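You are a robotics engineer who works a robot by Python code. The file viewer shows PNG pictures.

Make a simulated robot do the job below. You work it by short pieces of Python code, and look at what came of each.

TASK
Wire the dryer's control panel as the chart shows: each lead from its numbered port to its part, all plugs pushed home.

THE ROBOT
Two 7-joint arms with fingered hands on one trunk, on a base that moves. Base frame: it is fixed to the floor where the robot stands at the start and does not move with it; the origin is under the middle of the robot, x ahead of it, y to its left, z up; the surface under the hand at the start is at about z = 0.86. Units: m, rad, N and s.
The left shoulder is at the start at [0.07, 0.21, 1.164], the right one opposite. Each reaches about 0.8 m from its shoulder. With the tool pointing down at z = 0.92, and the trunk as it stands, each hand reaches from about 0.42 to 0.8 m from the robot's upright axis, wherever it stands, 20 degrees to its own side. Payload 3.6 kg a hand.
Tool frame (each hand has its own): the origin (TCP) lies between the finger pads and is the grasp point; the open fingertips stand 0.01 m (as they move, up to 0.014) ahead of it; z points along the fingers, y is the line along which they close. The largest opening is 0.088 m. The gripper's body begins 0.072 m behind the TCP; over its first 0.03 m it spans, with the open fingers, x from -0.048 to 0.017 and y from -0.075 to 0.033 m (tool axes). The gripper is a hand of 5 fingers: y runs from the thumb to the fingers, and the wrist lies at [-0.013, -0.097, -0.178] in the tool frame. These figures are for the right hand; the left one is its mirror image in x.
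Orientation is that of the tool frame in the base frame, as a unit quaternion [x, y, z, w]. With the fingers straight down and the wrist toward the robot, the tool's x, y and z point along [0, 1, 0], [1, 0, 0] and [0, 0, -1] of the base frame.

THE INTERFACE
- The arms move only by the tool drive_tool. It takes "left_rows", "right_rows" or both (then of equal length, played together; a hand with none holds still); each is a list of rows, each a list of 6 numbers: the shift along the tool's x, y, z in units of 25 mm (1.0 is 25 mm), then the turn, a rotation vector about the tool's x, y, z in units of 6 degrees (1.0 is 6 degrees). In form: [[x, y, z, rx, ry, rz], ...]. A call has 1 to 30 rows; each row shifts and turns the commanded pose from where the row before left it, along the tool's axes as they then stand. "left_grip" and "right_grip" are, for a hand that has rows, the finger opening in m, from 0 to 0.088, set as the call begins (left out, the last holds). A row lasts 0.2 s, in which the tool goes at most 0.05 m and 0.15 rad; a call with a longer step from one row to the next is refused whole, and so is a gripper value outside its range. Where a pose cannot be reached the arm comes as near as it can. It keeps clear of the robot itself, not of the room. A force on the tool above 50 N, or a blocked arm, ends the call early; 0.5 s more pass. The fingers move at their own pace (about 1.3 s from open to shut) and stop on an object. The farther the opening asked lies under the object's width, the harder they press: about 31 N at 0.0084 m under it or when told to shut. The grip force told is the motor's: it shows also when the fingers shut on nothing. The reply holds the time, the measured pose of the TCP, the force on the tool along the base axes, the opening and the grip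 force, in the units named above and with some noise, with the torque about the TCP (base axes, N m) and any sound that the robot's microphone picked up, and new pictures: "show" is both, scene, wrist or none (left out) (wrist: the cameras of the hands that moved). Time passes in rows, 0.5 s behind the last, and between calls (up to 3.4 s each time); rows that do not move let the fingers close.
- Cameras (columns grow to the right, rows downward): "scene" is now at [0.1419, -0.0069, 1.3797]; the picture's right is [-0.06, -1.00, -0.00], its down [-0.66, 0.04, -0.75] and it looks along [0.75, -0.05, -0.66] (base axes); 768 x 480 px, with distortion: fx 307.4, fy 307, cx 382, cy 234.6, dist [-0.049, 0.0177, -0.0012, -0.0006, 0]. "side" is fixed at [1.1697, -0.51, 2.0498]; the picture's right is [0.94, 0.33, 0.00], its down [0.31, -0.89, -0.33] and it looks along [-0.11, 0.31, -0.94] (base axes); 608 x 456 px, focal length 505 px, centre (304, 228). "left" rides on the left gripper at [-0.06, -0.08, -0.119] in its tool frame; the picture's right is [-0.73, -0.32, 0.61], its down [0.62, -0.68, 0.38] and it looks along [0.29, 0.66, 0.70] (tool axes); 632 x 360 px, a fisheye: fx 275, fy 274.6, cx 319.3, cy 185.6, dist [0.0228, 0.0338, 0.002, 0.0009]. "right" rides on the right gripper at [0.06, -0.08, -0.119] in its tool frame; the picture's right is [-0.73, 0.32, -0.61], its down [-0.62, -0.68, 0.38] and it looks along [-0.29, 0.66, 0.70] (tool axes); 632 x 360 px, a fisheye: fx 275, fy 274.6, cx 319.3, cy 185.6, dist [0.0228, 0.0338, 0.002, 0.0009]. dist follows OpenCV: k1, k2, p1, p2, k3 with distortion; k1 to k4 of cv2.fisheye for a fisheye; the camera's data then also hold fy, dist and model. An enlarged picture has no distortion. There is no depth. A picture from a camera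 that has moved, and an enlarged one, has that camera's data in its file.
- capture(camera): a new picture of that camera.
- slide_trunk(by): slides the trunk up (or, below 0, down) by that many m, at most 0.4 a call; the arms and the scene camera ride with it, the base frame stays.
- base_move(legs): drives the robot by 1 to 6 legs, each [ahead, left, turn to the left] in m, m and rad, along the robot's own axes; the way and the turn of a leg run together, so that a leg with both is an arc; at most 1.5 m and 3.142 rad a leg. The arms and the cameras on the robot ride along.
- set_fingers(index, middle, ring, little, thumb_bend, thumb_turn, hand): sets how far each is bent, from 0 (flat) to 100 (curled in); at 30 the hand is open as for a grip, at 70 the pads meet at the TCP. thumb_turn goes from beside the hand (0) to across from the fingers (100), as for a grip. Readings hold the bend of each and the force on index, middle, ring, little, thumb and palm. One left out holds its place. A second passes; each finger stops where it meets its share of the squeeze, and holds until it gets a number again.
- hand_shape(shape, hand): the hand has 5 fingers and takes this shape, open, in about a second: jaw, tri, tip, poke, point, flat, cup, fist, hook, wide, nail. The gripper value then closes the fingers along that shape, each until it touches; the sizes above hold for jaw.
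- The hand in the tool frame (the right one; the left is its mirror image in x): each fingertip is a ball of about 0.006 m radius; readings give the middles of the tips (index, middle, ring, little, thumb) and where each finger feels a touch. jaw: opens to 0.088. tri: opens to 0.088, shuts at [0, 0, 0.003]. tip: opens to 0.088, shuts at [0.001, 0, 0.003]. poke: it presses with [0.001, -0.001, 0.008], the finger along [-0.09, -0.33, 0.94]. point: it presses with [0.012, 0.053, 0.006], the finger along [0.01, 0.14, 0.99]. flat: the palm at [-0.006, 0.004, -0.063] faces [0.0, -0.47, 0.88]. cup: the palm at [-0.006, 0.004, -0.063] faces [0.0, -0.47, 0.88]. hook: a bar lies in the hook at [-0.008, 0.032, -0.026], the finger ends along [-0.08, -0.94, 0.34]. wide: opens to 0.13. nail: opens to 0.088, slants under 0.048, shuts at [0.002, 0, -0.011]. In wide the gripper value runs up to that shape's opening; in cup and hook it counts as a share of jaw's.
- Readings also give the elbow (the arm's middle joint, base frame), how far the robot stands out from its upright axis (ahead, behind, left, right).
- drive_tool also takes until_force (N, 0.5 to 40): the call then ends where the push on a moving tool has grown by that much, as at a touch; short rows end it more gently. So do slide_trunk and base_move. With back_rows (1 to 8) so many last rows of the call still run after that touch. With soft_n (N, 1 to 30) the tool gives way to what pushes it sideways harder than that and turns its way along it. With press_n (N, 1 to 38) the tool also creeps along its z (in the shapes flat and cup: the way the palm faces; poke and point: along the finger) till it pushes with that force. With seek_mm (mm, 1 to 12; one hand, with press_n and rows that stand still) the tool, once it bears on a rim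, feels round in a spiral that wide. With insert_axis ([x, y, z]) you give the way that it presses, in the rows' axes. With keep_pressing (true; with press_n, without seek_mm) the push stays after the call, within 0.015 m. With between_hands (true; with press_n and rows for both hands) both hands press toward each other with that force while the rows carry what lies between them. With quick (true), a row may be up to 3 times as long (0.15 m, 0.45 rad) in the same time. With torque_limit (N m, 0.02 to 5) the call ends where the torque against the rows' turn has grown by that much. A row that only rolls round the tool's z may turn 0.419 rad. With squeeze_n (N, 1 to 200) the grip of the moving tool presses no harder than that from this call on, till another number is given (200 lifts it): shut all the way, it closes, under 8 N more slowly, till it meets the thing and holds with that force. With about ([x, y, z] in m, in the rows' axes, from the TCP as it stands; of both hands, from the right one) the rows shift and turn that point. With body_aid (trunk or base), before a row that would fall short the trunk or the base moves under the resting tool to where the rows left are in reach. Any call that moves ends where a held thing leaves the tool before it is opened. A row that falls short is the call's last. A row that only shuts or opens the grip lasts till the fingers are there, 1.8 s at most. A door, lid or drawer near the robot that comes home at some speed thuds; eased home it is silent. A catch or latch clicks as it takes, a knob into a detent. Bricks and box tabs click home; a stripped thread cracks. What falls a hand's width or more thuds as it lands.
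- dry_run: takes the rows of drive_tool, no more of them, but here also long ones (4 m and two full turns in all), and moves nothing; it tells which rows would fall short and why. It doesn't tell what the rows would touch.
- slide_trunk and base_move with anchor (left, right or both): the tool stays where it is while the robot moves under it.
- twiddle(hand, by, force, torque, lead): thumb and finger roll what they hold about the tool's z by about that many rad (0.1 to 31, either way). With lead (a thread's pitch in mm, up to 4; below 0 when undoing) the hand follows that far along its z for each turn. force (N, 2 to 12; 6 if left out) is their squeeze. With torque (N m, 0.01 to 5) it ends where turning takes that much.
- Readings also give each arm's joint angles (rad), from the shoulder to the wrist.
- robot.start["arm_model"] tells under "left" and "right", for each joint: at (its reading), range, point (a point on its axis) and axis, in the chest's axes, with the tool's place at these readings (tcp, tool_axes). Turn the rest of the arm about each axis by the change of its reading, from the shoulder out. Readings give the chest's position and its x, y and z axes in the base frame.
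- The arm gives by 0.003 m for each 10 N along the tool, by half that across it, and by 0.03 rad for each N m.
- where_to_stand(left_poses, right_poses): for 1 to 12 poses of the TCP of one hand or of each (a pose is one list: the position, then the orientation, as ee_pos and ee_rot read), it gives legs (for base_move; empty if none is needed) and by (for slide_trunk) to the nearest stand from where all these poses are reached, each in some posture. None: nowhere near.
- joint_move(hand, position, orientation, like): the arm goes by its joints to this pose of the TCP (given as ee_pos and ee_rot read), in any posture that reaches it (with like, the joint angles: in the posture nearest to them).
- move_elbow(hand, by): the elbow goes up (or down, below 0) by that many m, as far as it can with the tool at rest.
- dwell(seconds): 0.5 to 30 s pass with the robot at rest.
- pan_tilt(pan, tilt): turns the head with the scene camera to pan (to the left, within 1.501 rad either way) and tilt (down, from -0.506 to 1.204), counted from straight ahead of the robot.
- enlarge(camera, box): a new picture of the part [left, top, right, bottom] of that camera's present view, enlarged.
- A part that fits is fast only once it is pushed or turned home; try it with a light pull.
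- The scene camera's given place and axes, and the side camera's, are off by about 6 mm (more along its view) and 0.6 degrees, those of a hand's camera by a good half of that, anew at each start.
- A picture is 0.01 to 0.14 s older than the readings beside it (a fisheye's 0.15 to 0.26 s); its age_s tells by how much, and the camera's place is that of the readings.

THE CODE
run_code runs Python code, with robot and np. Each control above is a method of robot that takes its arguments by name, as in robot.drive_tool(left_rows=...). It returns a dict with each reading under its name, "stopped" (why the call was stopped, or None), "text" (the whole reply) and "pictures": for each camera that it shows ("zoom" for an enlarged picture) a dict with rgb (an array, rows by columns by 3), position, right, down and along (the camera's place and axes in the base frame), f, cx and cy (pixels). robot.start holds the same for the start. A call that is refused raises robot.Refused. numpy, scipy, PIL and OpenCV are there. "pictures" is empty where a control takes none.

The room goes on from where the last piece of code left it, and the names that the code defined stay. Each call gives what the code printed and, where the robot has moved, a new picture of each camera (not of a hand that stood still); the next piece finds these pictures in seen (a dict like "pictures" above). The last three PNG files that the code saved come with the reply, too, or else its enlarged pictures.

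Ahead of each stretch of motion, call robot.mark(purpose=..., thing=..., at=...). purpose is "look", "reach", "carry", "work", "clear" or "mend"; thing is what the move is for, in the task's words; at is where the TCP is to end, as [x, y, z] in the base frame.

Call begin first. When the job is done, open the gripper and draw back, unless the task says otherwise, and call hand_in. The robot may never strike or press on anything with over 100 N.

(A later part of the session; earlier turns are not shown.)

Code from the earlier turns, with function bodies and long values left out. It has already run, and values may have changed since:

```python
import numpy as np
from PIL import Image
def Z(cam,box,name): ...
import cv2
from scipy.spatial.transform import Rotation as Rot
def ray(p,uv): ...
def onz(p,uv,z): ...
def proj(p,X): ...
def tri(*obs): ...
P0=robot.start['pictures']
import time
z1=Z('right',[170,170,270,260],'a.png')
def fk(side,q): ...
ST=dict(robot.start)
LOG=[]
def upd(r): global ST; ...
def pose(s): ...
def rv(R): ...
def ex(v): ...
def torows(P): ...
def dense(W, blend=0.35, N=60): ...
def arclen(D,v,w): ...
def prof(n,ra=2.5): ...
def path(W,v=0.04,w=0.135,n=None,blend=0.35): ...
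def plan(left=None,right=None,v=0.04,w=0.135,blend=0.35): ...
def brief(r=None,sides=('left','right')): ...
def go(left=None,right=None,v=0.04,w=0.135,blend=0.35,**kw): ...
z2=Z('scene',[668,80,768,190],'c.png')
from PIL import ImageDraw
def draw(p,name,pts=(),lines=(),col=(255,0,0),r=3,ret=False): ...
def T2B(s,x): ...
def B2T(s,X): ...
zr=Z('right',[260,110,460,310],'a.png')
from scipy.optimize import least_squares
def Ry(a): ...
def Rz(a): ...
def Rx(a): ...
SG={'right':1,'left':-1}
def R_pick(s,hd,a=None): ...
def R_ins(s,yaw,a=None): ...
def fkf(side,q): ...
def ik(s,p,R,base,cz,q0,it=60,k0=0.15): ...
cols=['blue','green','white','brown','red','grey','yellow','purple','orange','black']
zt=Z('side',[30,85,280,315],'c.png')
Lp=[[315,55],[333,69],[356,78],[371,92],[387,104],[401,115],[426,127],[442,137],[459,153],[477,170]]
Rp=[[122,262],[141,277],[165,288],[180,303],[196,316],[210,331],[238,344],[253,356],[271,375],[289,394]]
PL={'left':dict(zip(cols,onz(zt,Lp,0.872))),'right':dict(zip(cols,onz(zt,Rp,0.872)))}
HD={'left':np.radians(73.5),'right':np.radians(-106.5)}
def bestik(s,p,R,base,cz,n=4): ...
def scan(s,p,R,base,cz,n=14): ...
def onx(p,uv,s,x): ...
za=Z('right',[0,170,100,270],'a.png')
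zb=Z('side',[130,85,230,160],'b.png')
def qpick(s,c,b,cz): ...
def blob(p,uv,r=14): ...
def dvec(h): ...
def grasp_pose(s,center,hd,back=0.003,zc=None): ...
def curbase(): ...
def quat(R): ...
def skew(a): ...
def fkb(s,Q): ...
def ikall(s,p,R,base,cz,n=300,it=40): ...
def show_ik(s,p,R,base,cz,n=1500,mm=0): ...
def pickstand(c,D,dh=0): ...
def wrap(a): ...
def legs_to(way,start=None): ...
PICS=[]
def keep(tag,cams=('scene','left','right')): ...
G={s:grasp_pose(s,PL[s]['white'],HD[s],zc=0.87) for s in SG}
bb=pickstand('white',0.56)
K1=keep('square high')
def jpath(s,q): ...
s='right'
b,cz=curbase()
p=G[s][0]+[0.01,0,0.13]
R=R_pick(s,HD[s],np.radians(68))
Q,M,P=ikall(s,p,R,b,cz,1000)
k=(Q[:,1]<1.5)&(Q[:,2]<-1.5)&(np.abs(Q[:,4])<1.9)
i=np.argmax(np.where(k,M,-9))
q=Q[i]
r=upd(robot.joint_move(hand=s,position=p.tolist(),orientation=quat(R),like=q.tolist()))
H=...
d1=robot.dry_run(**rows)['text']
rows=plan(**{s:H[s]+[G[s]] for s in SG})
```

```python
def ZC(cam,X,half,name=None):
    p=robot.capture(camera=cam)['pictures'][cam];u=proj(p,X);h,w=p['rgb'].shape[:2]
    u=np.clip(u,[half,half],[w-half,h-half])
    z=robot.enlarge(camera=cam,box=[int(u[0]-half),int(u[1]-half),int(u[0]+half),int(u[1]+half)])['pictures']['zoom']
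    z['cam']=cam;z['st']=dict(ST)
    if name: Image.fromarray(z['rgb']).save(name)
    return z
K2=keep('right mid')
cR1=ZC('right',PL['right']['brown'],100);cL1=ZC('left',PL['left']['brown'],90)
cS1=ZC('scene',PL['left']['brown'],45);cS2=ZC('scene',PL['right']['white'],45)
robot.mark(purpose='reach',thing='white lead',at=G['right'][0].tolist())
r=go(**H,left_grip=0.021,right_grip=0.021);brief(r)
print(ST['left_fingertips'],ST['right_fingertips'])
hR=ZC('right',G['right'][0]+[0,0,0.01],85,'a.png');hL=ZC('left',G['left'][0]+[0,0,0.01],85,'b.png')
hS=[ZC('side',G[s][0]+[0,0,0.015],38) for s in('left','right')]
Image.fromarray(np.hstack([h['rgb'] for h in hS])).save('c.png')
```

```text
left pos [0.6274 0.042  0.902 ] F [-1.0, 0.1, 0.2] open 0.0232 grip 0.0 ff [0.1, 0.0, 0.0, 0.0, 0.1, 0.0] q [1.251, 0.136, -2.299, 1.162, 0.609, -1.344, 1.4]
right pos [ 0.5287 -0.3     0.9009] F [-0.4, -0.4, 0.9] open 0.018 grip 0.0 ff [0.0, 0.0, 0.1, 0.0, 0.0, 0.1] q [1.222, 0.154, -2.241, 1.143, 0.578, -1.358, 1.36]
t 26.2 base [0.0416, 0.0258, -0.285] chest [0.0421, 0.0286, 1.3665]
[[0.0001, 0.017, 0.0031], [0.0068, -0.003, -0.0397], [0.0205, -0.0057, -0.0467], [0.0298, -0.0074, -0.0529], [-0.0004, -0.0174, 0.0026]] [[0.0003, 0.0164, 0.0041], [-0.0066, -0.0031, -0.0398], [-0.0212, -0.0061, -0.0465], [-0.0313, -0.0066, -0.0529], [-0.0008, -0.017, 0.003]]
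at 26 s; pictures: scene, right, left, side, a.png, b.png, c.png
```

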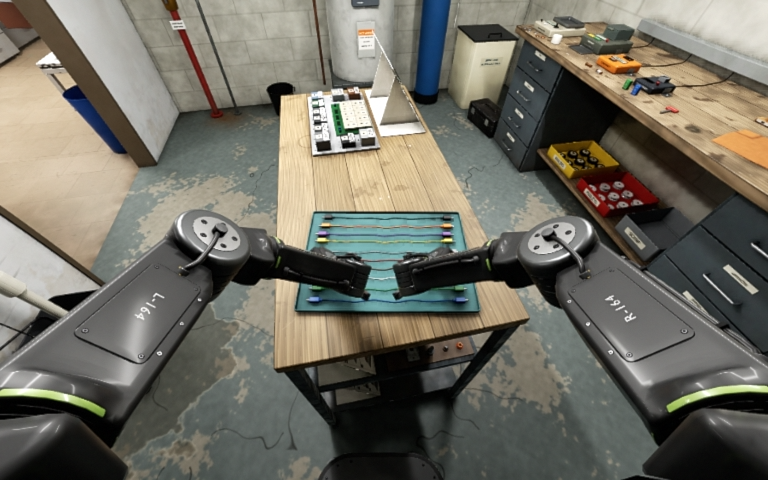

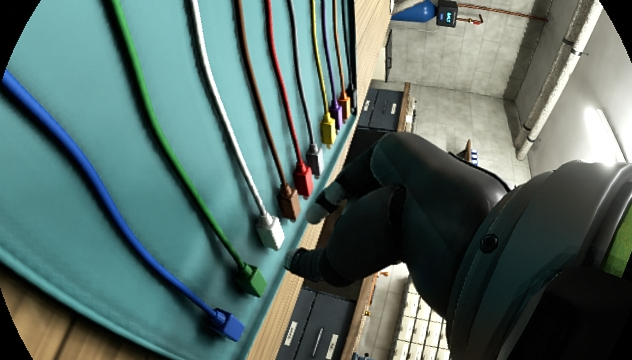

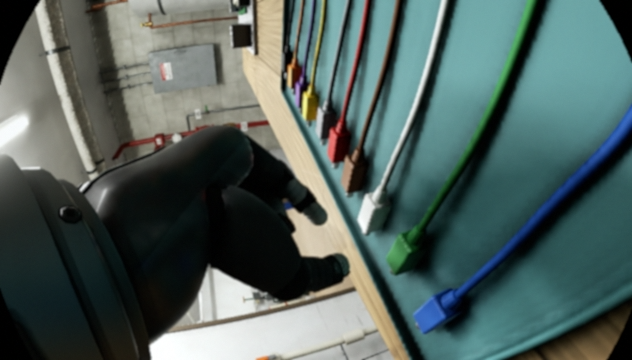

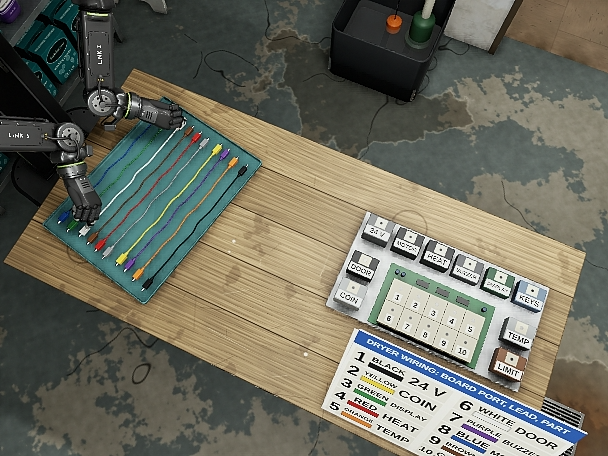

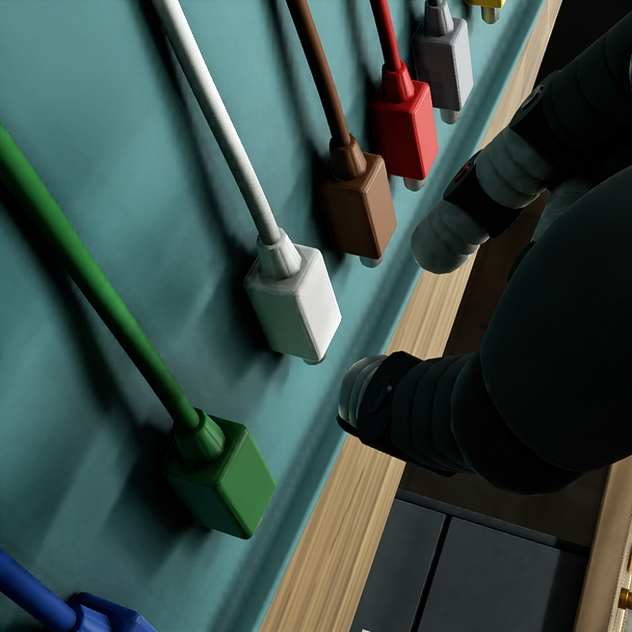

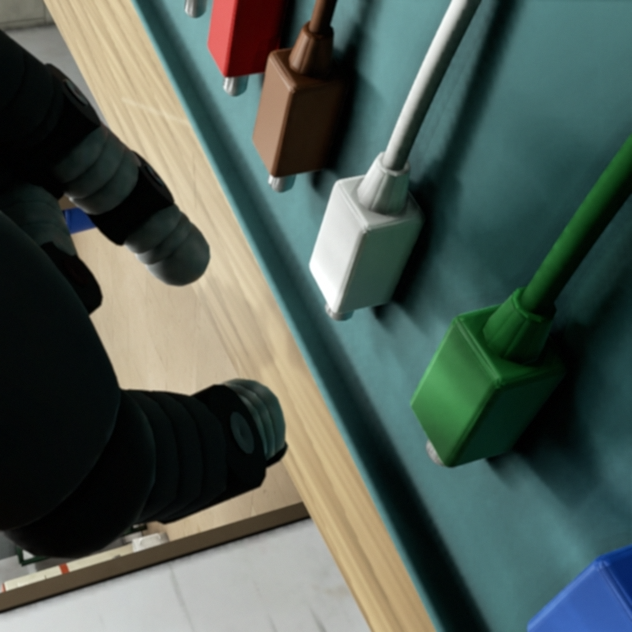

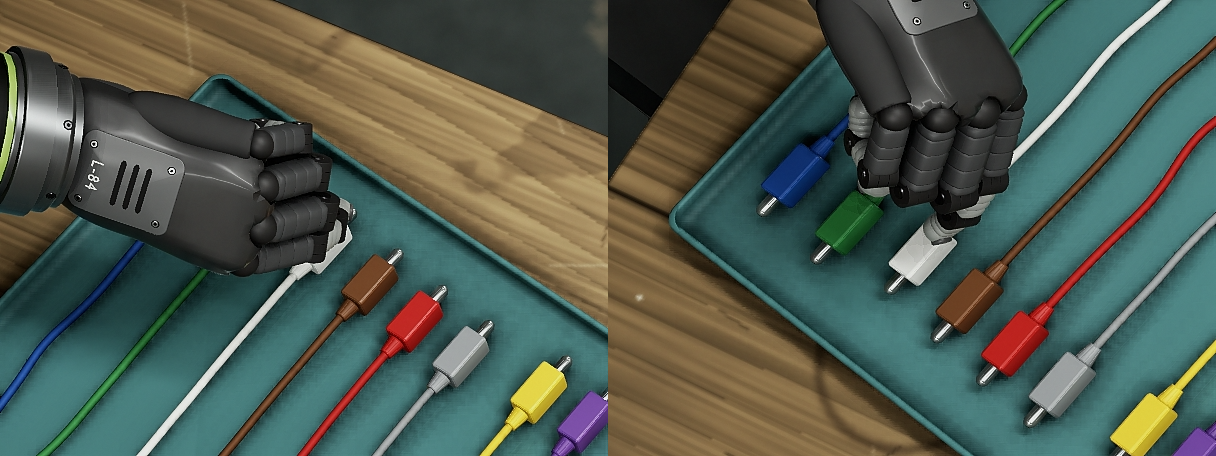

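```python
from scipy.spatial import ConvexHull
from scipy.ndimage import map_coordinates,gaussian_filter
CAL={c:np.zeros(6) for c in('left','right','scene','side')}
def cor(p,cal=None,cam=None):
    c=(CAL if cal is None else cal)[cam or p['cam']]
    Rc=np.array([p['right'],p['down'],p['along']]).T
    U,_,Vt=np.linalg.svd(Rc);Rc=U@Vt
    R2=Rc@cv2.Rodrigues(np.array(c[3:],float))[0]
    q=dict(p);q['position']=np.array(p['position'])+Rc@c[:3];q['right'],q['down'],q['along']=R2.T
    return q
DIM=np.array([0.024,0.012,0.012]);RR=0.001
SGN=np.array([[a,b,c] for a in(-1,1) for b in(-1,1) for c in(-1,1)],float)
def feat(p):
    if 'feat' not in p:
        a=np.stack([gaussian_filter(p['rgb'][...,i].astype(float),0.8) for i in range(3)],2)
        l=np.log(a+14);m=l.mean(2,keepdims=True)
        p['feat']=np.concatenate([l-m,0.22*m],2).astype(np.float32)
    return p['feat']
def silh(p,c,R,dim,step=0.0016):
    # plug frame: x along the pin. returns inner sign-points, outward 3D normals (plug frame)
    V=SGN*(dim/2-RR);u=proj(p,V@R.T+c);h=ConvexHull(u).vertices;o=(np.array(p['position'])-c)@R
    S_,N_=[],[]
    for a,b in zip(h,np.roll(h,-1)):
        L=np.linalg.norm(V[b]-V[a]);n=max(2,int(L/step))
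        for t in (np.arange(n)+0.5)/n:
            x=V[a]+(V[b]-V[a])*t;nn=np.cross(V[b]-V[a],x-o);nn/=np.linalg.norm(nn)
            if nn@x<0: nn=-nn
            S_.append(SGN[a]+(SGN[b]-SGN[a])*t);N_.append(nn)
    return np.array(S_),np.array(N_)
def segdist(u,a,b):
    t=np.clip(((u-a)@(b-a))/max((b-a)@(b-a),1e-9),0,1);return np.linalg.norm(u-a-t[:,None]*(b-a),axis=1)
def match(p,F,c,R,dim,rng_mm,mask=None):
    S_,N_=silh(p,c,R,dim);X=(S_*(dim/2-RR)+RR*N_)@R.T+c
    u=proj(p,X);nu=proj(p,X+0.001*N_@R.T)-u;sc=np.linalg.norm(nu,axis=1);nu/=sc[:,None]
    ax=proj(p,np.array([[-dim[0]/2-0.014,0,0],[-dim[0]/2,0,0],[dim[0]/2,0,0],[dim[0]/2+0.009,0,0]])@R.T+c)
    H_,W_=F.shape[:2];mg=rng_mm*sc+3
    ok=(segdist(u,ax[0],ax[1])>3.9*sc)&(segdist(u,ax[2],ax[3])>3.0*sc)&(u[:,0]>mg)&(u[:,1]>mg)&(u[:,0]<W_-mg)&(u[:,1]<H_-mg)
    if mask is not None: ok&=mask(u)
    if ok.sum()<4: return None
    S_,N_,u,nu,sc=S_[ok],N_[ok],u[ok],nu[ok],sc[ok]
    ts=np.linspace(-rng_mm,rng_mm,41);tg=np.c_[-nu[:,1],nu[:,0]]
    def samp(off):
        out=0
        for k in(-0.4,0,0.4):
            xy=u[:,None]+nu[:,None]*(ts[None]*sc[:,None]+off[:,None])[...,None]+(tg*sc[:,None]*k)[:,None]
            out=out+np.stack([map_coordinates(F[...,i],[xy[...,1],xy[...,0]],order=1,mode='nearest') for i in range(4)],-1)
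        return out/3
    d=np.maximum(1.0,0.3*sc)
    g=np.linalg.norm(samp(d)-samp(-d),axis=2)
    j=np.argmax(g*np.exp(-0.5*(ts/rng_mm/0.8)**2),1);gm=g[np.arange(len(j)),j]
    k=gm>0.05
    return dict(S=S_[k],N=N_[k],u=(u+nu*(ts[j]*sc)[:,None])[k],nu=nu[k],sc=sc[k],w=np.minimum(1,gm[k]/0.15))
def resid(p,m,c,R,dim):
    X=(m['S']*(dim/2-RR)+RR*m['N'])@R.T+c
    return ((proj(p,X)-m['u'])*m['nu']).sum(1)/m['sc']*m['w']
def wire(p,im,c,R,dim=None,col=(255,0,255)):
    dim=DIM if dim is None else dim
    d=ImageDraw.Draw(im);S_,N_=silh(p,c,R,dim,0.001);u=proj(p,(S_*(dim/2-RR)+RR*N_)@R.T+c)
    d.line([tuple(x) for x in u]+[tuple(u[0])],fill=col)
    a=proj(p,np.array([[dim[0]/2,0,0],[dim[0]/2+0.009,0,0]])@R.T+c);d.line([tuple(x) for x in a],fill=col)
    return im
zt['cam']='side';z1['cam']='right'
za_=za;za_['cam']='right';zb['cam']='side'
VIEWS=[hS[0],hS[1],zb,z1,za_,cR1,hR,cL1,hL,cS1,cS2]
PX={(s,c):np.r_[PL[s][c][:2],HD[s]] for s in SG for c in cols};ZP=0.870
def sheet(views,name,f):
    ims=[]
    for v in views:
        im=Image.fromarray(v['rgb'].copy());f(cor(v),im);ims.append(im.resize((int(im.width*400/im.height),400)))
    W=1500;x=y=0;S_=Image.new('RGB',(W,1600))
    for im in ims:
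        if x+im.width>W: x=0;y+=400
        S_.paste(im,(x,y));x+=im.width
    S_.crop((0,0,W,y+400)).save(name)
def allplugs(p,im):
    for k,x in PX.items():
        c=np.r_[x[:2],ZP];u=proj(p,c)
        if (c-p['position'])@p['along']>0.05 and 0<u[0]<im.width and 0<u[1]<im.height: wire(p,im,c,Rz(x[2]))
sheet(VIEWS,'a.png',allplugs)
```

```text
at 26 s; pictures: a.png
```

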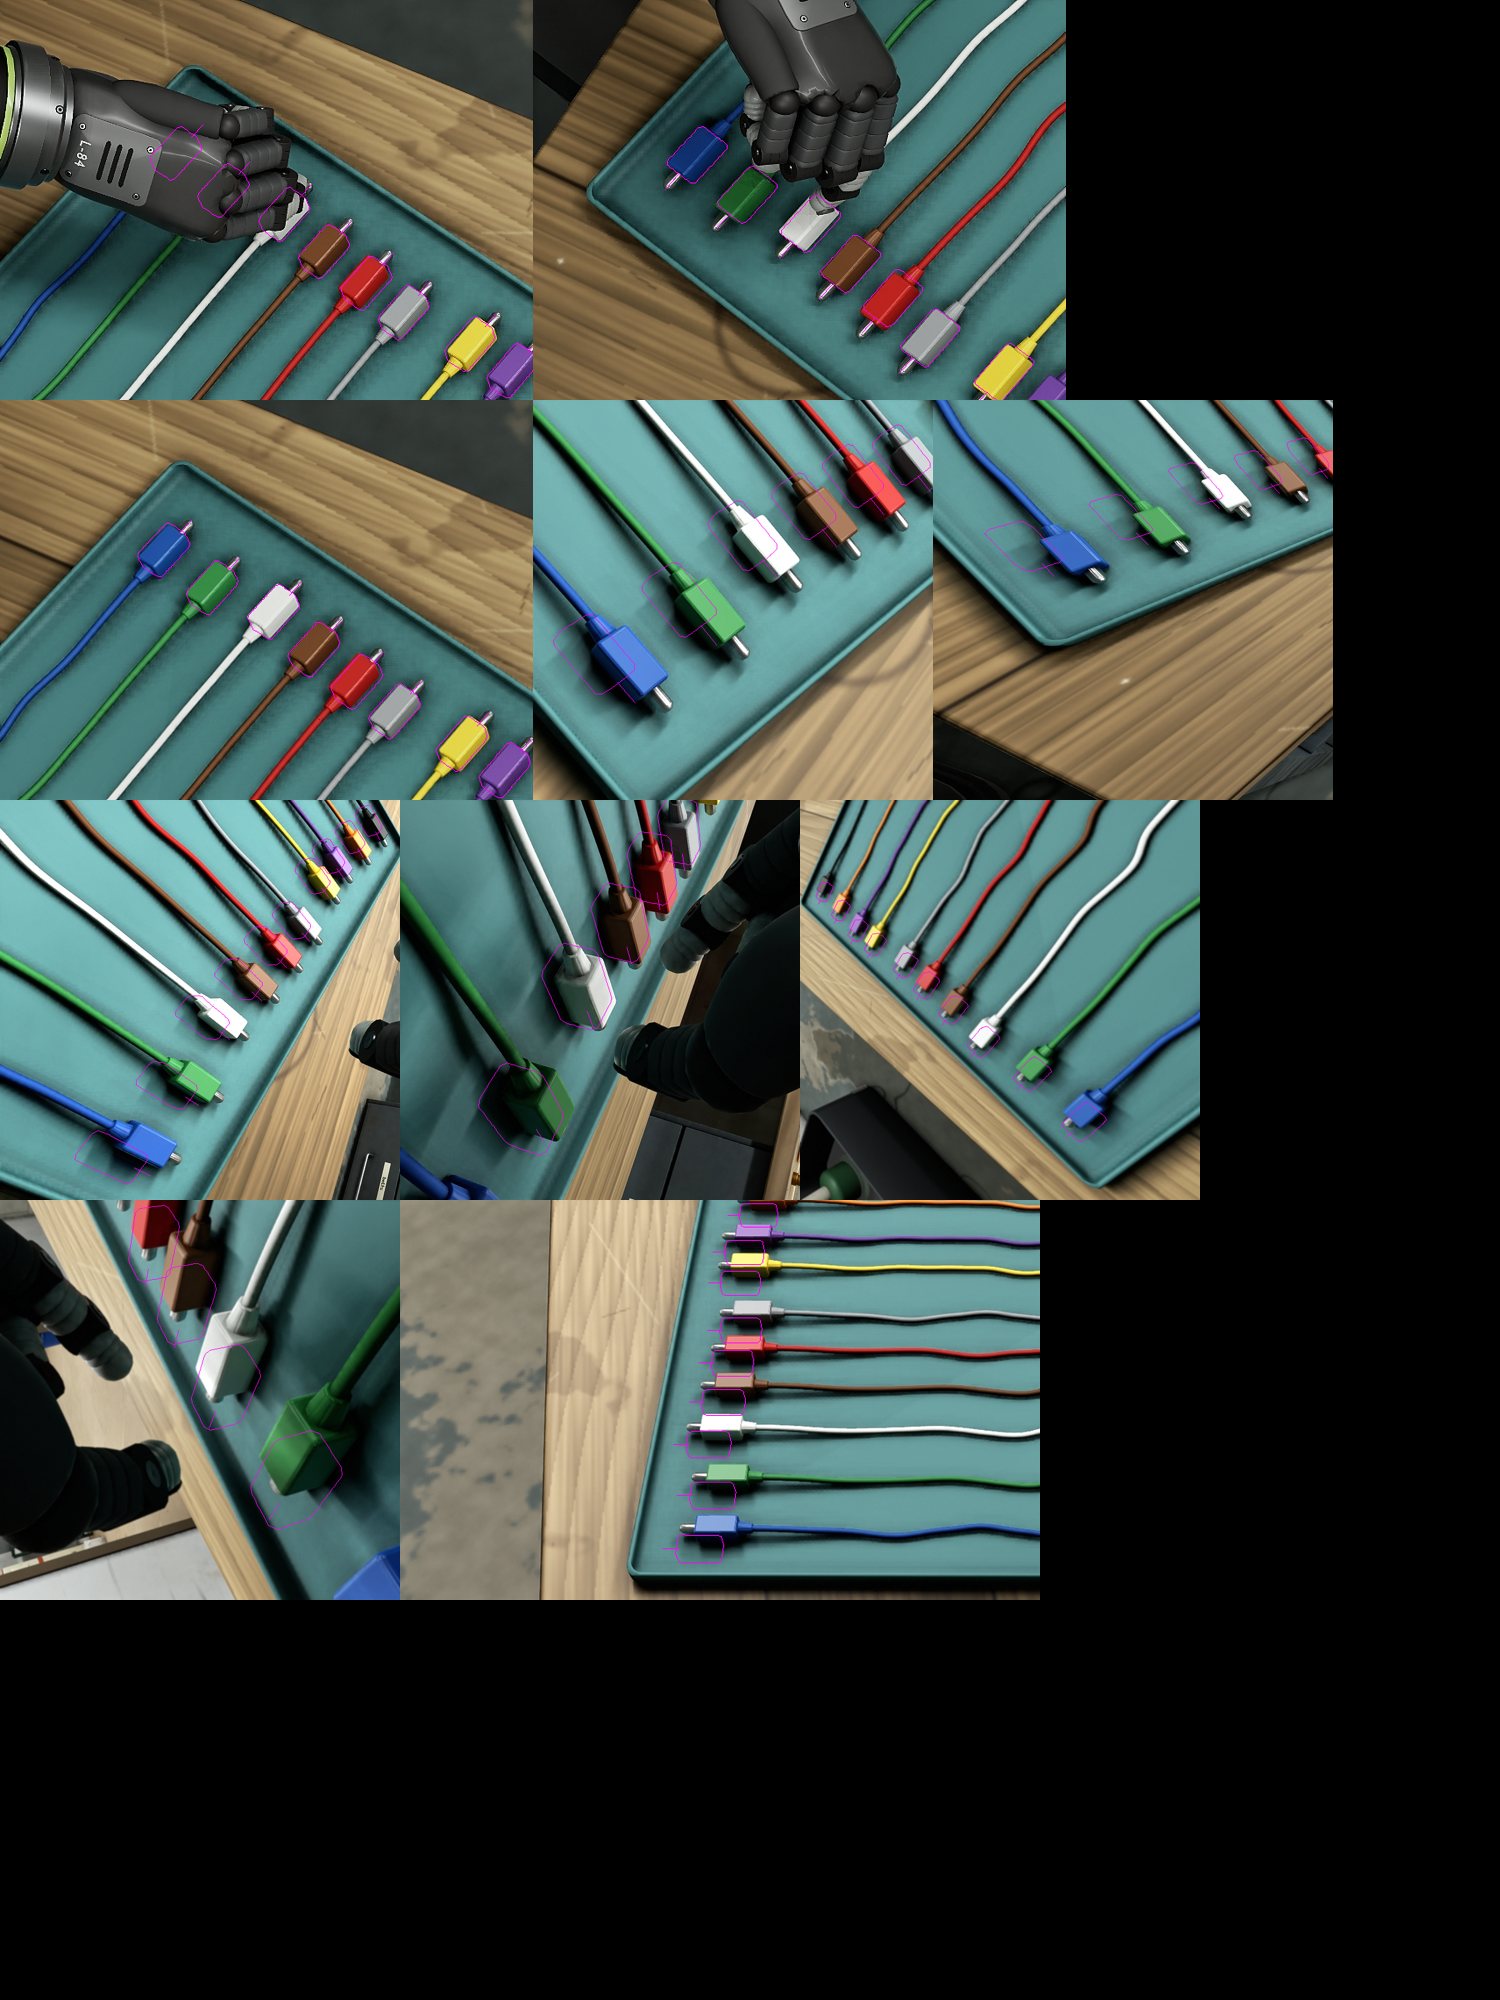

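```python
def sh(pts,ox,oy,sc): return {k:((np.array(v)-[ox,oy])/sc) for k,v in pts.items()}
k_=400/632
CL_=[(z1,'right',sh(dict(blue=(629,664),green=(709,612),white=(765,550),brown=(826,509),red=(878,489)),533,400,k_)),
(za_,'right',sh(dict(blue=(1074,553),green=(1158,526),white=(1224,492),brown=(1286,478)),933,400,k_)),
(cR1,'right',sh(dict(blue=(148,1145),green=(194,1081),white=(223,1017),brown=(256,982),red=(283,951),yellow=(322,882)),0,800,k_)),
(hR,'right',sh(dict(green=(539,1103),white=(586,992),brown=(624,929),red=(656,883)),400,800,k_)),
(cL1,'left',sh(dict(blue=(1086,1109),green=(1034,1065),white=(985,1034),brown=(955,1002),red=(929,976),yellow=(875,936)),800,800,k_)),
(hL,'left',sh(dict(green=(309,1443),white=(232,1355),brown=(191,1274)),0,1200,k_)),
(cS1,'left',sh(dict(blue=(717,1528),green=(727,1475),white=(721,1426),brown=(734,1386),red=(745,1347),grey=(752,1311),yellow=(749,1263)),400,1200,400/480)),
(zt,'left',dict(zip(cols,Lp))),(zt,'right',dict(zip(cols,Rp)))]
CAMS=['left','right','scene','side']
PRI={'left':np.r_[[.003]*3,[.005]*3],'right':np.r_[[.003]*3,[.005]*3],'scene':np.r_[.005,.005,.01,[.009]*3],'side':np.r_[.005,.005,.012,[.009]*3]}
KEYS_=list(PX)
def unpack(x):
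    cal={c:x[6*i:6*i+6] for i,c in enumerate(CAMS)}
    return cal,x[24],x[25:28],{k:x[28+3*i:31+3*i] for i,k in enumerate(KEYS_)}
def pack(): return np.r_[np.concatenate([CAL[c] for c in CAMS]),ZP,DIM,np.concatenate([PX[k] for k in KEYS_])]
x0=pack()
def f1(x):
    cal,zp,dim,px=unpack(x);r=[cal[c]/PRI[c] for c in CAMS]+[[(zp-0.869)/0.005],(dim-x0[25:28])/0.001]+[[(px[k][2]-HD[k[0]])/0.05] for k in KEYS_]
    for v,s,pts in CL_:
        p=cor(v,cal);X=np.array([np.r_[px[s,c][:2],zp] for c in pts]);u=np.array(list(pts.values()))
        r.append(((proj(p,X)-u)*(((X-p['position'])@p['along'])/p['f'])[:,None]/0.0008).ravel())
    return np.concatenate(r)
so=least_squares(f1,x0,x_scale=0.001);CAL,ZP,DIM,PX=unpack(so.x);print(so.cost,CAL,ZP)
raw=[]
for d in (P0,K1,K2):
    for c in('left','right'):
        v=dict(d[c]);v['cam']=c;raw.append(v)
VIEWS=[hS[1],zb,zt,z1,za_,cR1,hR,cL1,hL,cS1,cS2]+raw[:3]
def ba(VIEWS,rngs,skip=()):
  global CAL,ZP,DIM,PX
  for rg_ in rngs:
    MM=[]
    for iv,v in enumerate(VIEWS):
        p=cor(v);F=feat(v);L=[]
        for k,x in PX.items():
            c=np.r_[x[:2],ZP];u=proj(p,c)
            if (iv,k) in skip or (c-p['position'])@p['along']<0.05 or not(0<u[0]<F.shape[1] and 0<u[1]<F.shape[0]): continue
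            if np.linalg.norm(proj(p,c+0.001*p['right'])-u)<0.7: continue
            m=match(p,F,c,Rz(x[2]),DIM,rg_)
            if m is not None and len(m['u'])>3: L.append((k,m))
        if L: MM.append((v,L))
    def f2(x):
        cal,zp,dim,px=unpack(x);r=[cal[c]/PRI[c] for c in CAMS]+[[(zp-0.869)/0.005],(dim-x0[25:28])/0.002]+[[(px[k][2]-HD[k[0]])/0.05] for k in KEYS_]
        Rs={k:Rz(px[k][2]) for k in KEYS_}
        for v,L in MM:
            p=cor(v,cal)
            X=np.concatenate([(m['S']*(dim/2-RR)+RR*m['N'])@Rs[k].T+np.r_[px[k][:2],zp] for k,m in L])
            cat=lambda n:np.concatenate([m[n] for k,m in L])
            e=((proj(p,X)-cat('u'))*cat('nu')).sum(1)/cat('sc')*cat('w')
            r.append(np.sign(e)*np.sqrt(np.log1p((e/0.6)**2))*0.4)
        return np.concatenate(r)
    so=least_squares(f2,pack(),x_scale=0.001,max_nfev=6);CAL,ZP,DIM,PX=unpack(so.x)
    print(rg_,round(so.cost,1),len(so.fun),ZP,DIM)
t0=time.time();ba(VIEWS,[3,2,1.5,1.2]);print(time.time()-t0,CAL)
sheet([hS[1],z1,cR1,hR,hL,cS1,cS2],'a.png',allplugs)
```

```text
32.635975028952195 {'left': array([-0.0012,  0.0011,  0.0016,  0.0011,  0.0035, -0.0078]), 'right': array([ 0.0018,  0.0012, -0.0082, -0.0058,  0.0001, -0.0013]), 'scene': array([-0.0003,  0.0022, -0.0014, -0.0092,  0.0056,  0.0066]), 'side': array([ 0.0002,  0.0014, -0.0084, -0.0077, -0.0012, -0.0008])} 0.869285827675548
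3 125.5 3664 0.8693267554501599 [0.0241 0.0118 0.0124]
2 79.5 3674 0.8693440935005429 [0.0241 0.0118 0.0124]
1.5 59.0 3676 0.8693602297903977 [0.0241 0.0118 0.0124]
1.2 46.3 3676 0.8693655217480661 [0.0241 0.0118 0.0124]
25.727290630340576 {'left': array([-0.0008,  0.0015,  0.0035, -0.0032,  0.0024, -0.0063]), 'right': array([ 0.0018,  0.0021, -0.0098,  0.0011,  0.0002, -0.0004]), 'scene': array([-0.0012,  0.0018, -0.0047, -0.0072,  0.004 ,  0.0013]), 'side': array([ 0.0036,  0.0003, -0.0102, -0.0075, -0.0021, -0.001 ])}
at 26 s; pictures: a.png
```

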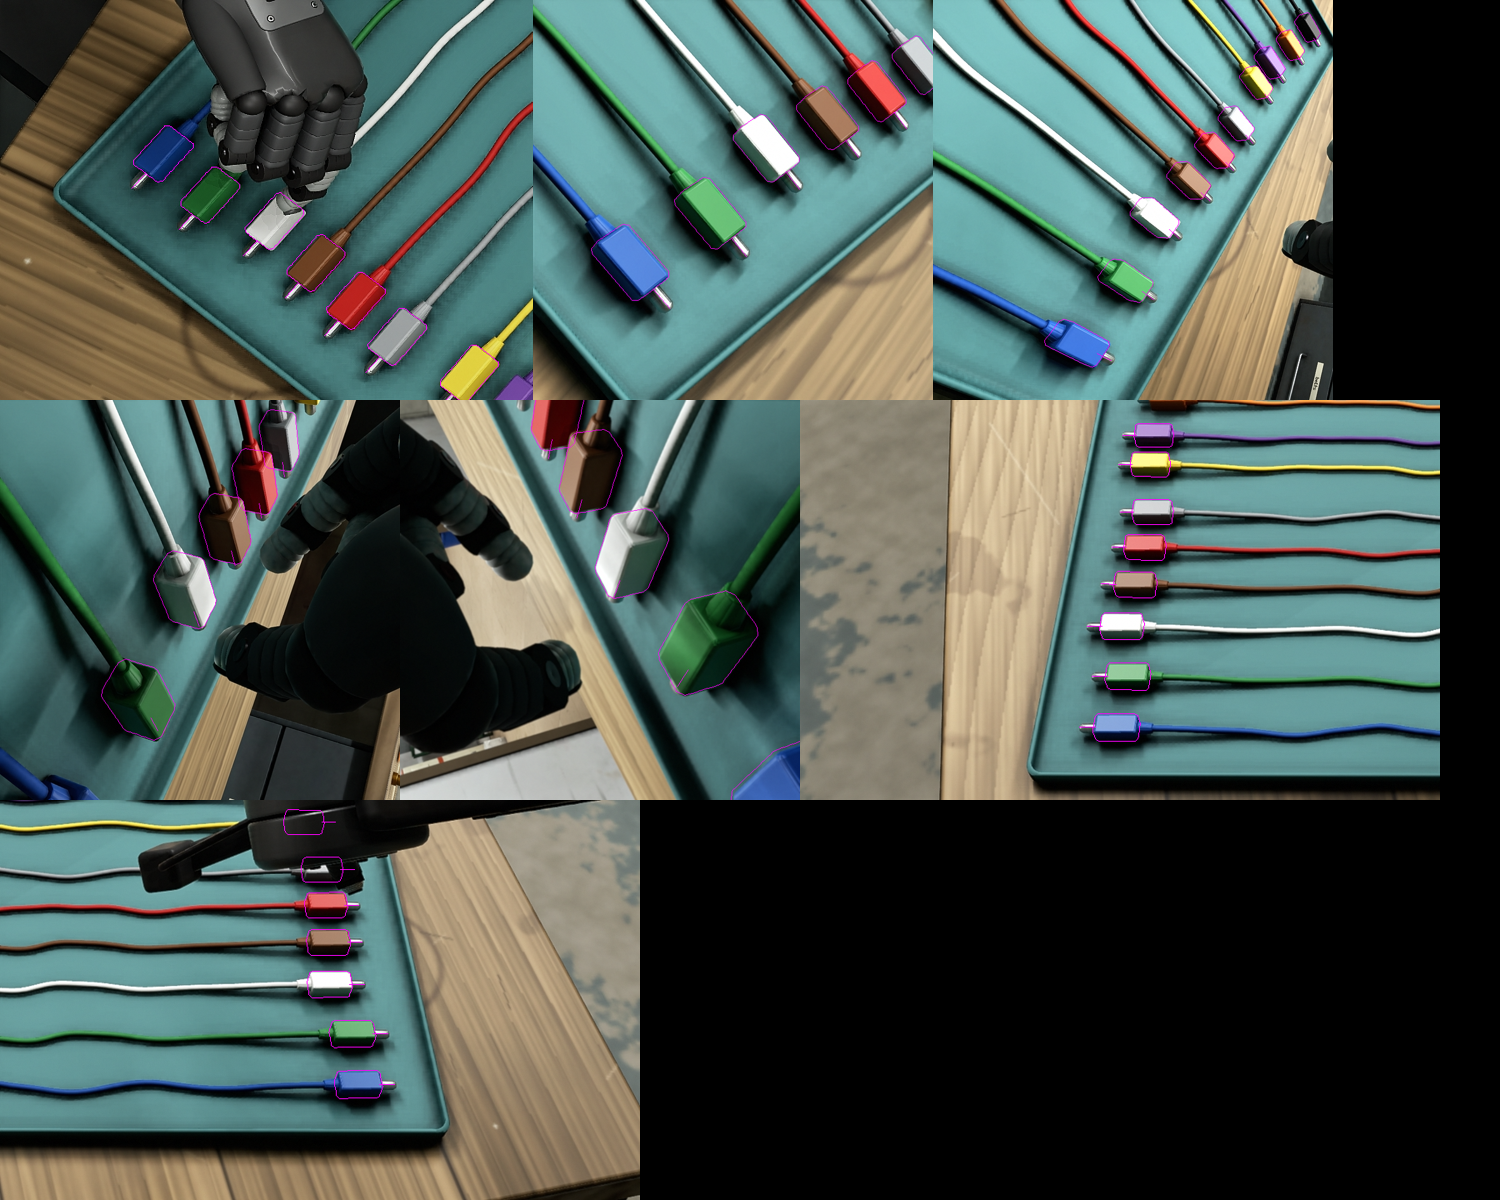

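```python
def balls(p,im,s,st=None,col=(0,255,0)):
    st=st or p['st'];d=ImageDraw.Draw(im);R=Rot.from_quat(st[s+'_ee_rot']).as_matrix()
    for i,rad in((0,0.006),(4,0.007)):
        X=R@np.array(st[s+'_fingertips'][i])+st[s+'_ee_pos'];u=proj(p,X);r_=rad*p['f']/((X-p['position'])@p['along'])
        d.ellipse([u[0]-r_,u[1]-r_,u[0]+r_,u[1]+r_],outline=col)
def bright(v,g=0.6): return Image.fromarray((255*(v['rgb']/255.)**g).astype(np.uint8))
ims=[]
for v,s in((hL,'left'),(hR,'right')):
    im=bright(v);balls(cor(v),im,s);ims.append(np.array(im))
Image.fromarray(np.hstack(ims)).save('a.png')
for k,x in PX.items(): print(k,x[:2],round(np.degrees(x[2]),1),(x[:2]-PL[k[0]][k[1]][:2])*1000)
for s in SG:
    for c in cols: PL[s][c]=np.r_[PX[s,c][:2],ZP]
G={s:grasp_pose(s,PL[s]['white'],PX[s,'white'][2],zc=ZP+0.001) for s in SG}
for s in SG: print(s,G[s][0],G[s][0]-pose(s)[0],np.degrees(rv(G[s][1]@pose(s)[1].T)))
```

```text
('right', 'blue') [ 0.4584 -0.3019] -105.9 [ -0.0717 -10.6966]
('right', 'green') [ 0.4893 -0.313 ] -106.2 [ -1.1239 -11.7527]
('right', 'white') [ 0.5243 -0.3147] -106.4 [ -1.2135 -10.2846]
('right', 'brown') [ 0.5523 -0.3269] -106.3 [  0.1449 -10.9867]
('right', 'red') [ 0.5784 -0.3373] -106.3 [ -0.1058 -12.7623]
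('right', 'grey') [ 0.6046 -0.3467] -106.4 [  1.1144 -10.419 ]
('right', 'yellow') [ 0.6441 -0.3518] -106.5 [  0.8909 -11.8925]
('right', 'purple') [ 0.668 -0.358] -107.1 [  0.8857 -10.4154]
('right', 'orange') [ 0.6983 -0.3733] -106.5 [  0.3234 -11.3311]
('right', 'black') [ 0.7307 -0.3872] -106.4 [  2.1477 -11.1021]
('left', 'blue') [0.5642 0.0518] 73.3 [  1.9768 -10.2452]
('left', 'green') [0.5953 0.0405] 72.7 [ 1.0508 -9.6911]
('left', 'white') [0.6305 0.0387] 73.4 [ 1.3562 -9.0326]
('left', 'brown') [0.6581 0.0263] 72.5 [ 1.4449 -8.4211]
('left', 'red') [0.6843 0.016 ] 72.8 [ 0.273  -9.0248]
('left', 'grey') [0.7103 0.0067] 73.0 [ 2.2598 -9.2364]
('left', 'yellow') [0.7498 0.0018] 73.1 [ 3.6034 -8.6179]
('left', 'purple') [ 0.774  -0.0046] 73.3 [ 2.3656 -8.317 ]
('left', 'orange') [ 0.8033 -0.0194] 73.0 [ 1.8861 -8.7432]
('left', 'black') [ 0.8351 -0.0345] 73.6 [ 2.4659 -8.7465]
right [ 0.5257 -0.3098  0.8725] [-0.003  -0.0098 -0.0284] [ 0.018  -0.3149  0.3107]
left [0.629  0.0338 0.8725] [ 0.0016 -0.0082 -0.0295] [ 0.2428  0.1126 -0.1524]
at 26 s; pictures: a.png
```

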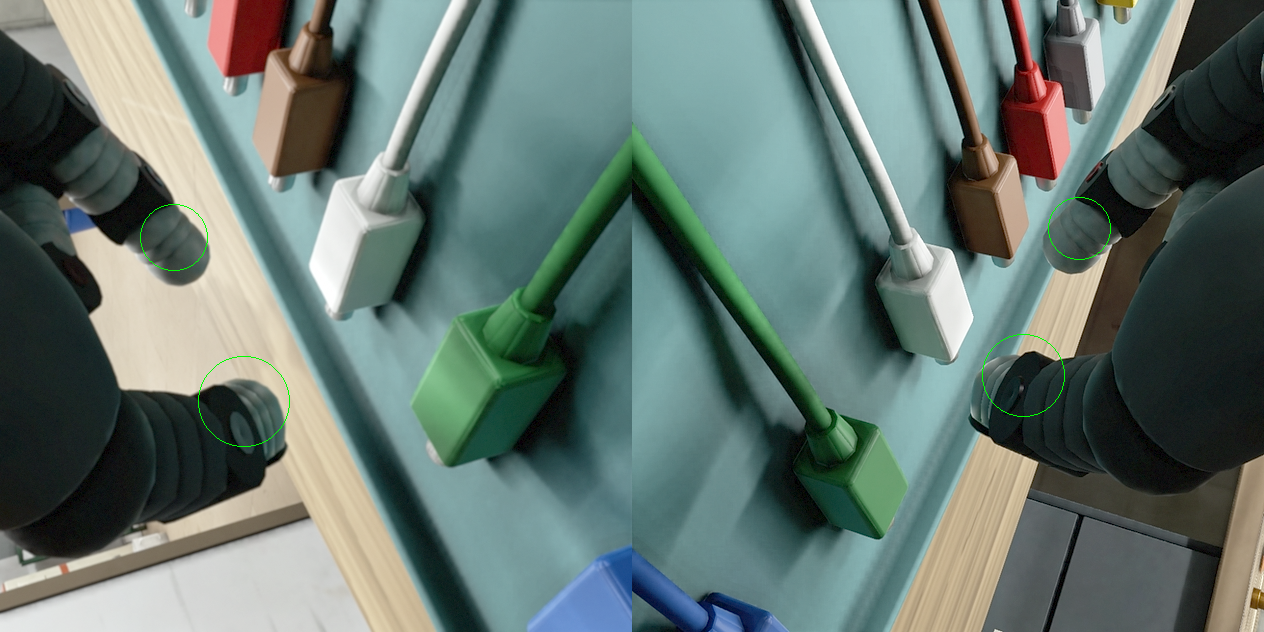

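```python
z2['cam']='scene';z2['st']=[l for l in LOG if abs(l['clock']-4.0)<0.05][-1]
zr['cam']='right';zr['st']=z2['st']
im1=bright(z2);balls(cor(z2),im1,'right')
im2=bright(hS[1]);balls(cor(hS[1]),im2,'right')
im3=bright(zr);balls(cor(zr),im3,'right')
im4=bright(hS[0]);balls(cor(hS[0]),im4,'left')
S_=Image.new('RGB',(1200,1000))
S_.paste(im1.crop((400,200,700,450)).resize((600,500)),(0,0));S_.paste(im2.crop((230,140,430,307)).resize((600,500)),(600,0))
S_.paste(im3.crop((0,220,360,520)).resize((600,500)),(0,500));S_.paste(im4.crop((230,140,430,307)).resize((600,500)),(600,500));S_.save('a.png')
```

```text
at 26 s; pictures: a.png
```

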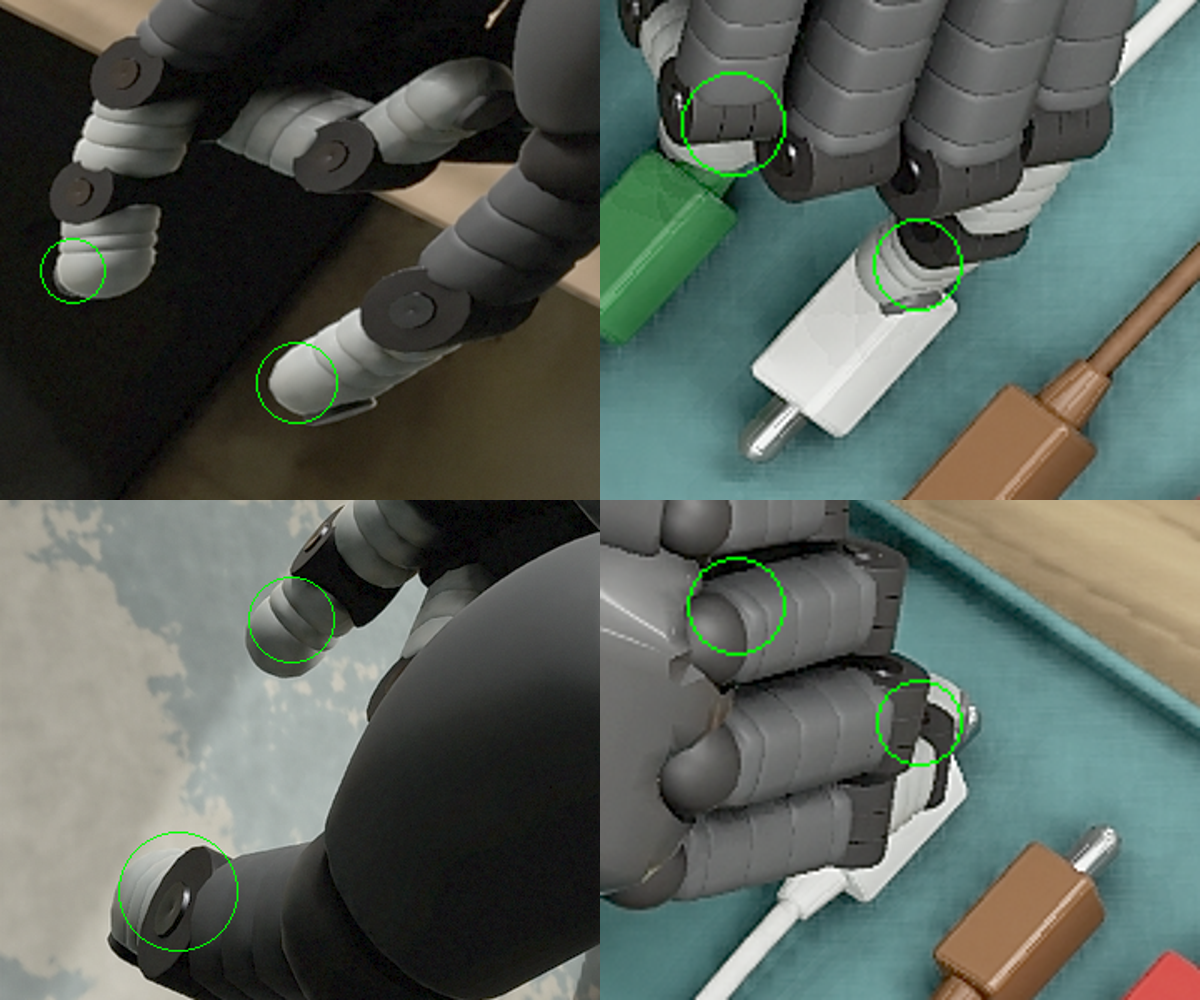

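```python
def tipX(st,s,i): return Rot.from_quat(st[s+'_ee_rot']).as_matrix()@np.array(st[s+'_fingertips'][i])+st[s+'_ee_pos']
PTS=[(zr,tipX(zr['st'],'right',0),(173,300)),(zr,tipX(zr['st'],'right',4),(101,458)),(hR,tipX(hR['st'],'right',0),(443,241)),(hR,tipX(hR['st'],'right',4),(376,392)),
(hL,tipX(hL['st'],'left',0),(176,251)),(hL,tipX(hL['st'],'left',4),(243,417)),(z2,tipX(z2['st'],'right',0),(453.5,328)),(z2,tipX(z2['st'],'right',4),(556,389))]
def ptres(cal):
    r=[]
    for v,X,u in PTS:
        p=cor(v,cal);r.append((proj(p,X)-u)*((X-p['position'])@p['along'])/p['f']*1000)
    return np.concatenate(r)
def ba(VIEWS,rngs,skip=()):
  global CAL,ZP,DIM,PX
  for rg_ in rngs:
    MM=[]
    for iv,v in enumerate(VIEWS):
        p=cor(v);F=feat(v);L=[]
        for k,x in PX.items():
            c=np.r_[x[:2],ZP];u=proj(p,c)
            if (iv,k) in skip or (c-p['position'])@p['along']<0.05 or not(0<u[0]<F.shape[1] and 0<u[1]<F.shape[0]): continue
            if np.linalg.norm(proj(p,c+0.001*p['right'])-u)<0.7: continue
            m=match(p,F,c,Rz(x[2]),DIM,rg_)
            if m is not None and len(m['u'])>3: L.append((k,m))
        if L: MM.append((v,L))
    def f2(x):
        cal,zp,dim,px=unpack(x);r=[cal[c]/PRI[c] for c in CAMS]+[[(zp-0.869)/0.005],(dim-x0[25:28])/0.002,ptres(cal)/0.6]+[[(px[k][2]-HD[k[0]])/0.05] for k in KEYS_]
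        Rs={k:Rz(px[k][2]) for k in KEYS_}
        for v,L in MM:
            p=cor(v,cal)
            X=np.concatenate([(m['S']*(dim/2-RR)+RR*m['N'])@Rs[k].T+np.r_[px[k][:2],zp] for k,m in L])
            cat=lambda n:np.concatenate([m[n] for k,m in L])
            e=((proj(p,X)-cat('u'))*cat('nu')).sum(1)/cat('sc')*cat('w')
            r.append(np.sign(e)*np.sqrt(np.log1p((e/0.6)**2))*0.3)
        return np.concatenate(r)
    so=least_squares(f2,pack(),x_scale=0.001,max_nfev=8);CAL,ZP,DIM,PX=unpack(so.x)
    print(rg_,round(so.cost,1),len(so.fun),ZP,DIM)
ba(VIEWS,[1.2,1.2]);print(CAL,ptres(CAL).round(1))
for s in SG:
    print(s,(np.r_[PX[s,'white'][:2],ZP]-PL[s]['white'])*1000)
    for c in cols: PL[s][c]=np.r_[PX[s,c][:2],ZP]
DIM=np.array([0.024,0.012,0.012])
G={s:grasp_pose(s,PL[s]['white'],PX[s,'white'][2],zc=ZP+0.001) for s in SG}
r=go(**{s:[(G[s][0]+[0,0,0.017],G[s][1]),(G[s][0]+[0,0,0.002],G[s][1])] for s in SG},v=0.01,until_force=4);brief(r)
for s in SG: print(s,(G[s][0]-pose(s)[0])*1000,np.degrees(rv(G[s][1]@pose(s)[1].T)),ST[s+'_fingertips'])
gR=ZC('right',G['right'][0],70);gL=ZC('left',G['left'][0],70)
ims=[]
for v,s in((gL,'left'),(gR,'right')):
    im=bright(v);balls(cor(v),im,s);allplugs(cor(v),im);ims.append(np.array(im))
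Image.fromarray(np.hstack(ims)).save('a.png')
```

```text
1.2 57.9 3694 0.8695339609732772 [0.0241 0.0118 0.0123]
1.2 54.4 3728 0.8695974525326522 [0.0241 0.0118 0.0123]
{'left': array([-0.0011, -0.0006,  0.0047, -0.0036,  0.0021, -0.0039]), 'right': array([ 0.0027,  0.0005, -0.0082,  0.0004,  0.0001, -0.0014]), 'scene': array([ 0.0034,  0.0031, -0.0012, -0.0041, -0.001 ,  0.0022]), 'side': array([ 0.004 ,  0.0025, -0.0081, -0.0066, -0.0019, -0.0008])} [-0.4 -0.2  0.1  1.4 -0.  -0.7  1.6 -0.8 -0.1 -0.3  0.7 -0.  -2.1  1.1  2.  -0.6]
right [ 2.0399 -0.2986  0.2319]
left [ 1.6951 -1.1205  0.2319]
left pos [0.6319 0.0322 0.8743] F [0.1, -1.1, 0.0] open 0.0231 grip 0.0 ff [0.7, 0.0, 0.0, 0.0, 0.0, 0.0] q [1.105, 0.103, -2.161, 0.962, 0.494, -1.297, 1.292]
right pos [ 0.5276 -0.3116  0.8735] F [0.7, 0.4, 0.3] open 0.018 grip 0.0 ff [0.0, 0.1, 0.0, 0.0, 0.0, 0.0] q [1.124, 0.15, -2.201, 1.019, 0.494, -1.295, 1.34]
t 28.3 base [0.0415, 0.0258, -0.285] chest [0.0429, 0.0265, 1.3699]
right [ 0.1512  1.5329 -0.7812] [ 0.0594  0.1904 -0.2018] [[0.0003, 0.0164, 0.0041], [-0.0066, -0.0031, -0.0398], [-0.0212, -0.0061, -0.0465], [-0.0313, -0.0066, -0.0529], [-0.0008, -0.017, 0.003]]
left [-1.1871  0.4318 -1.5812] [-0.0459 -0.3987  0.2869] [[0.0003, 0.0158, 0.0032], [0.0068, -0.003, -0.0397], [0.0205, -0.0057, -0.0467], [0.0298, -0.0074, -0.0529], [-0.0004, -0.0174, 0.0026]]
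at 29 s; pictures: scene, right, left, side, a.png
```

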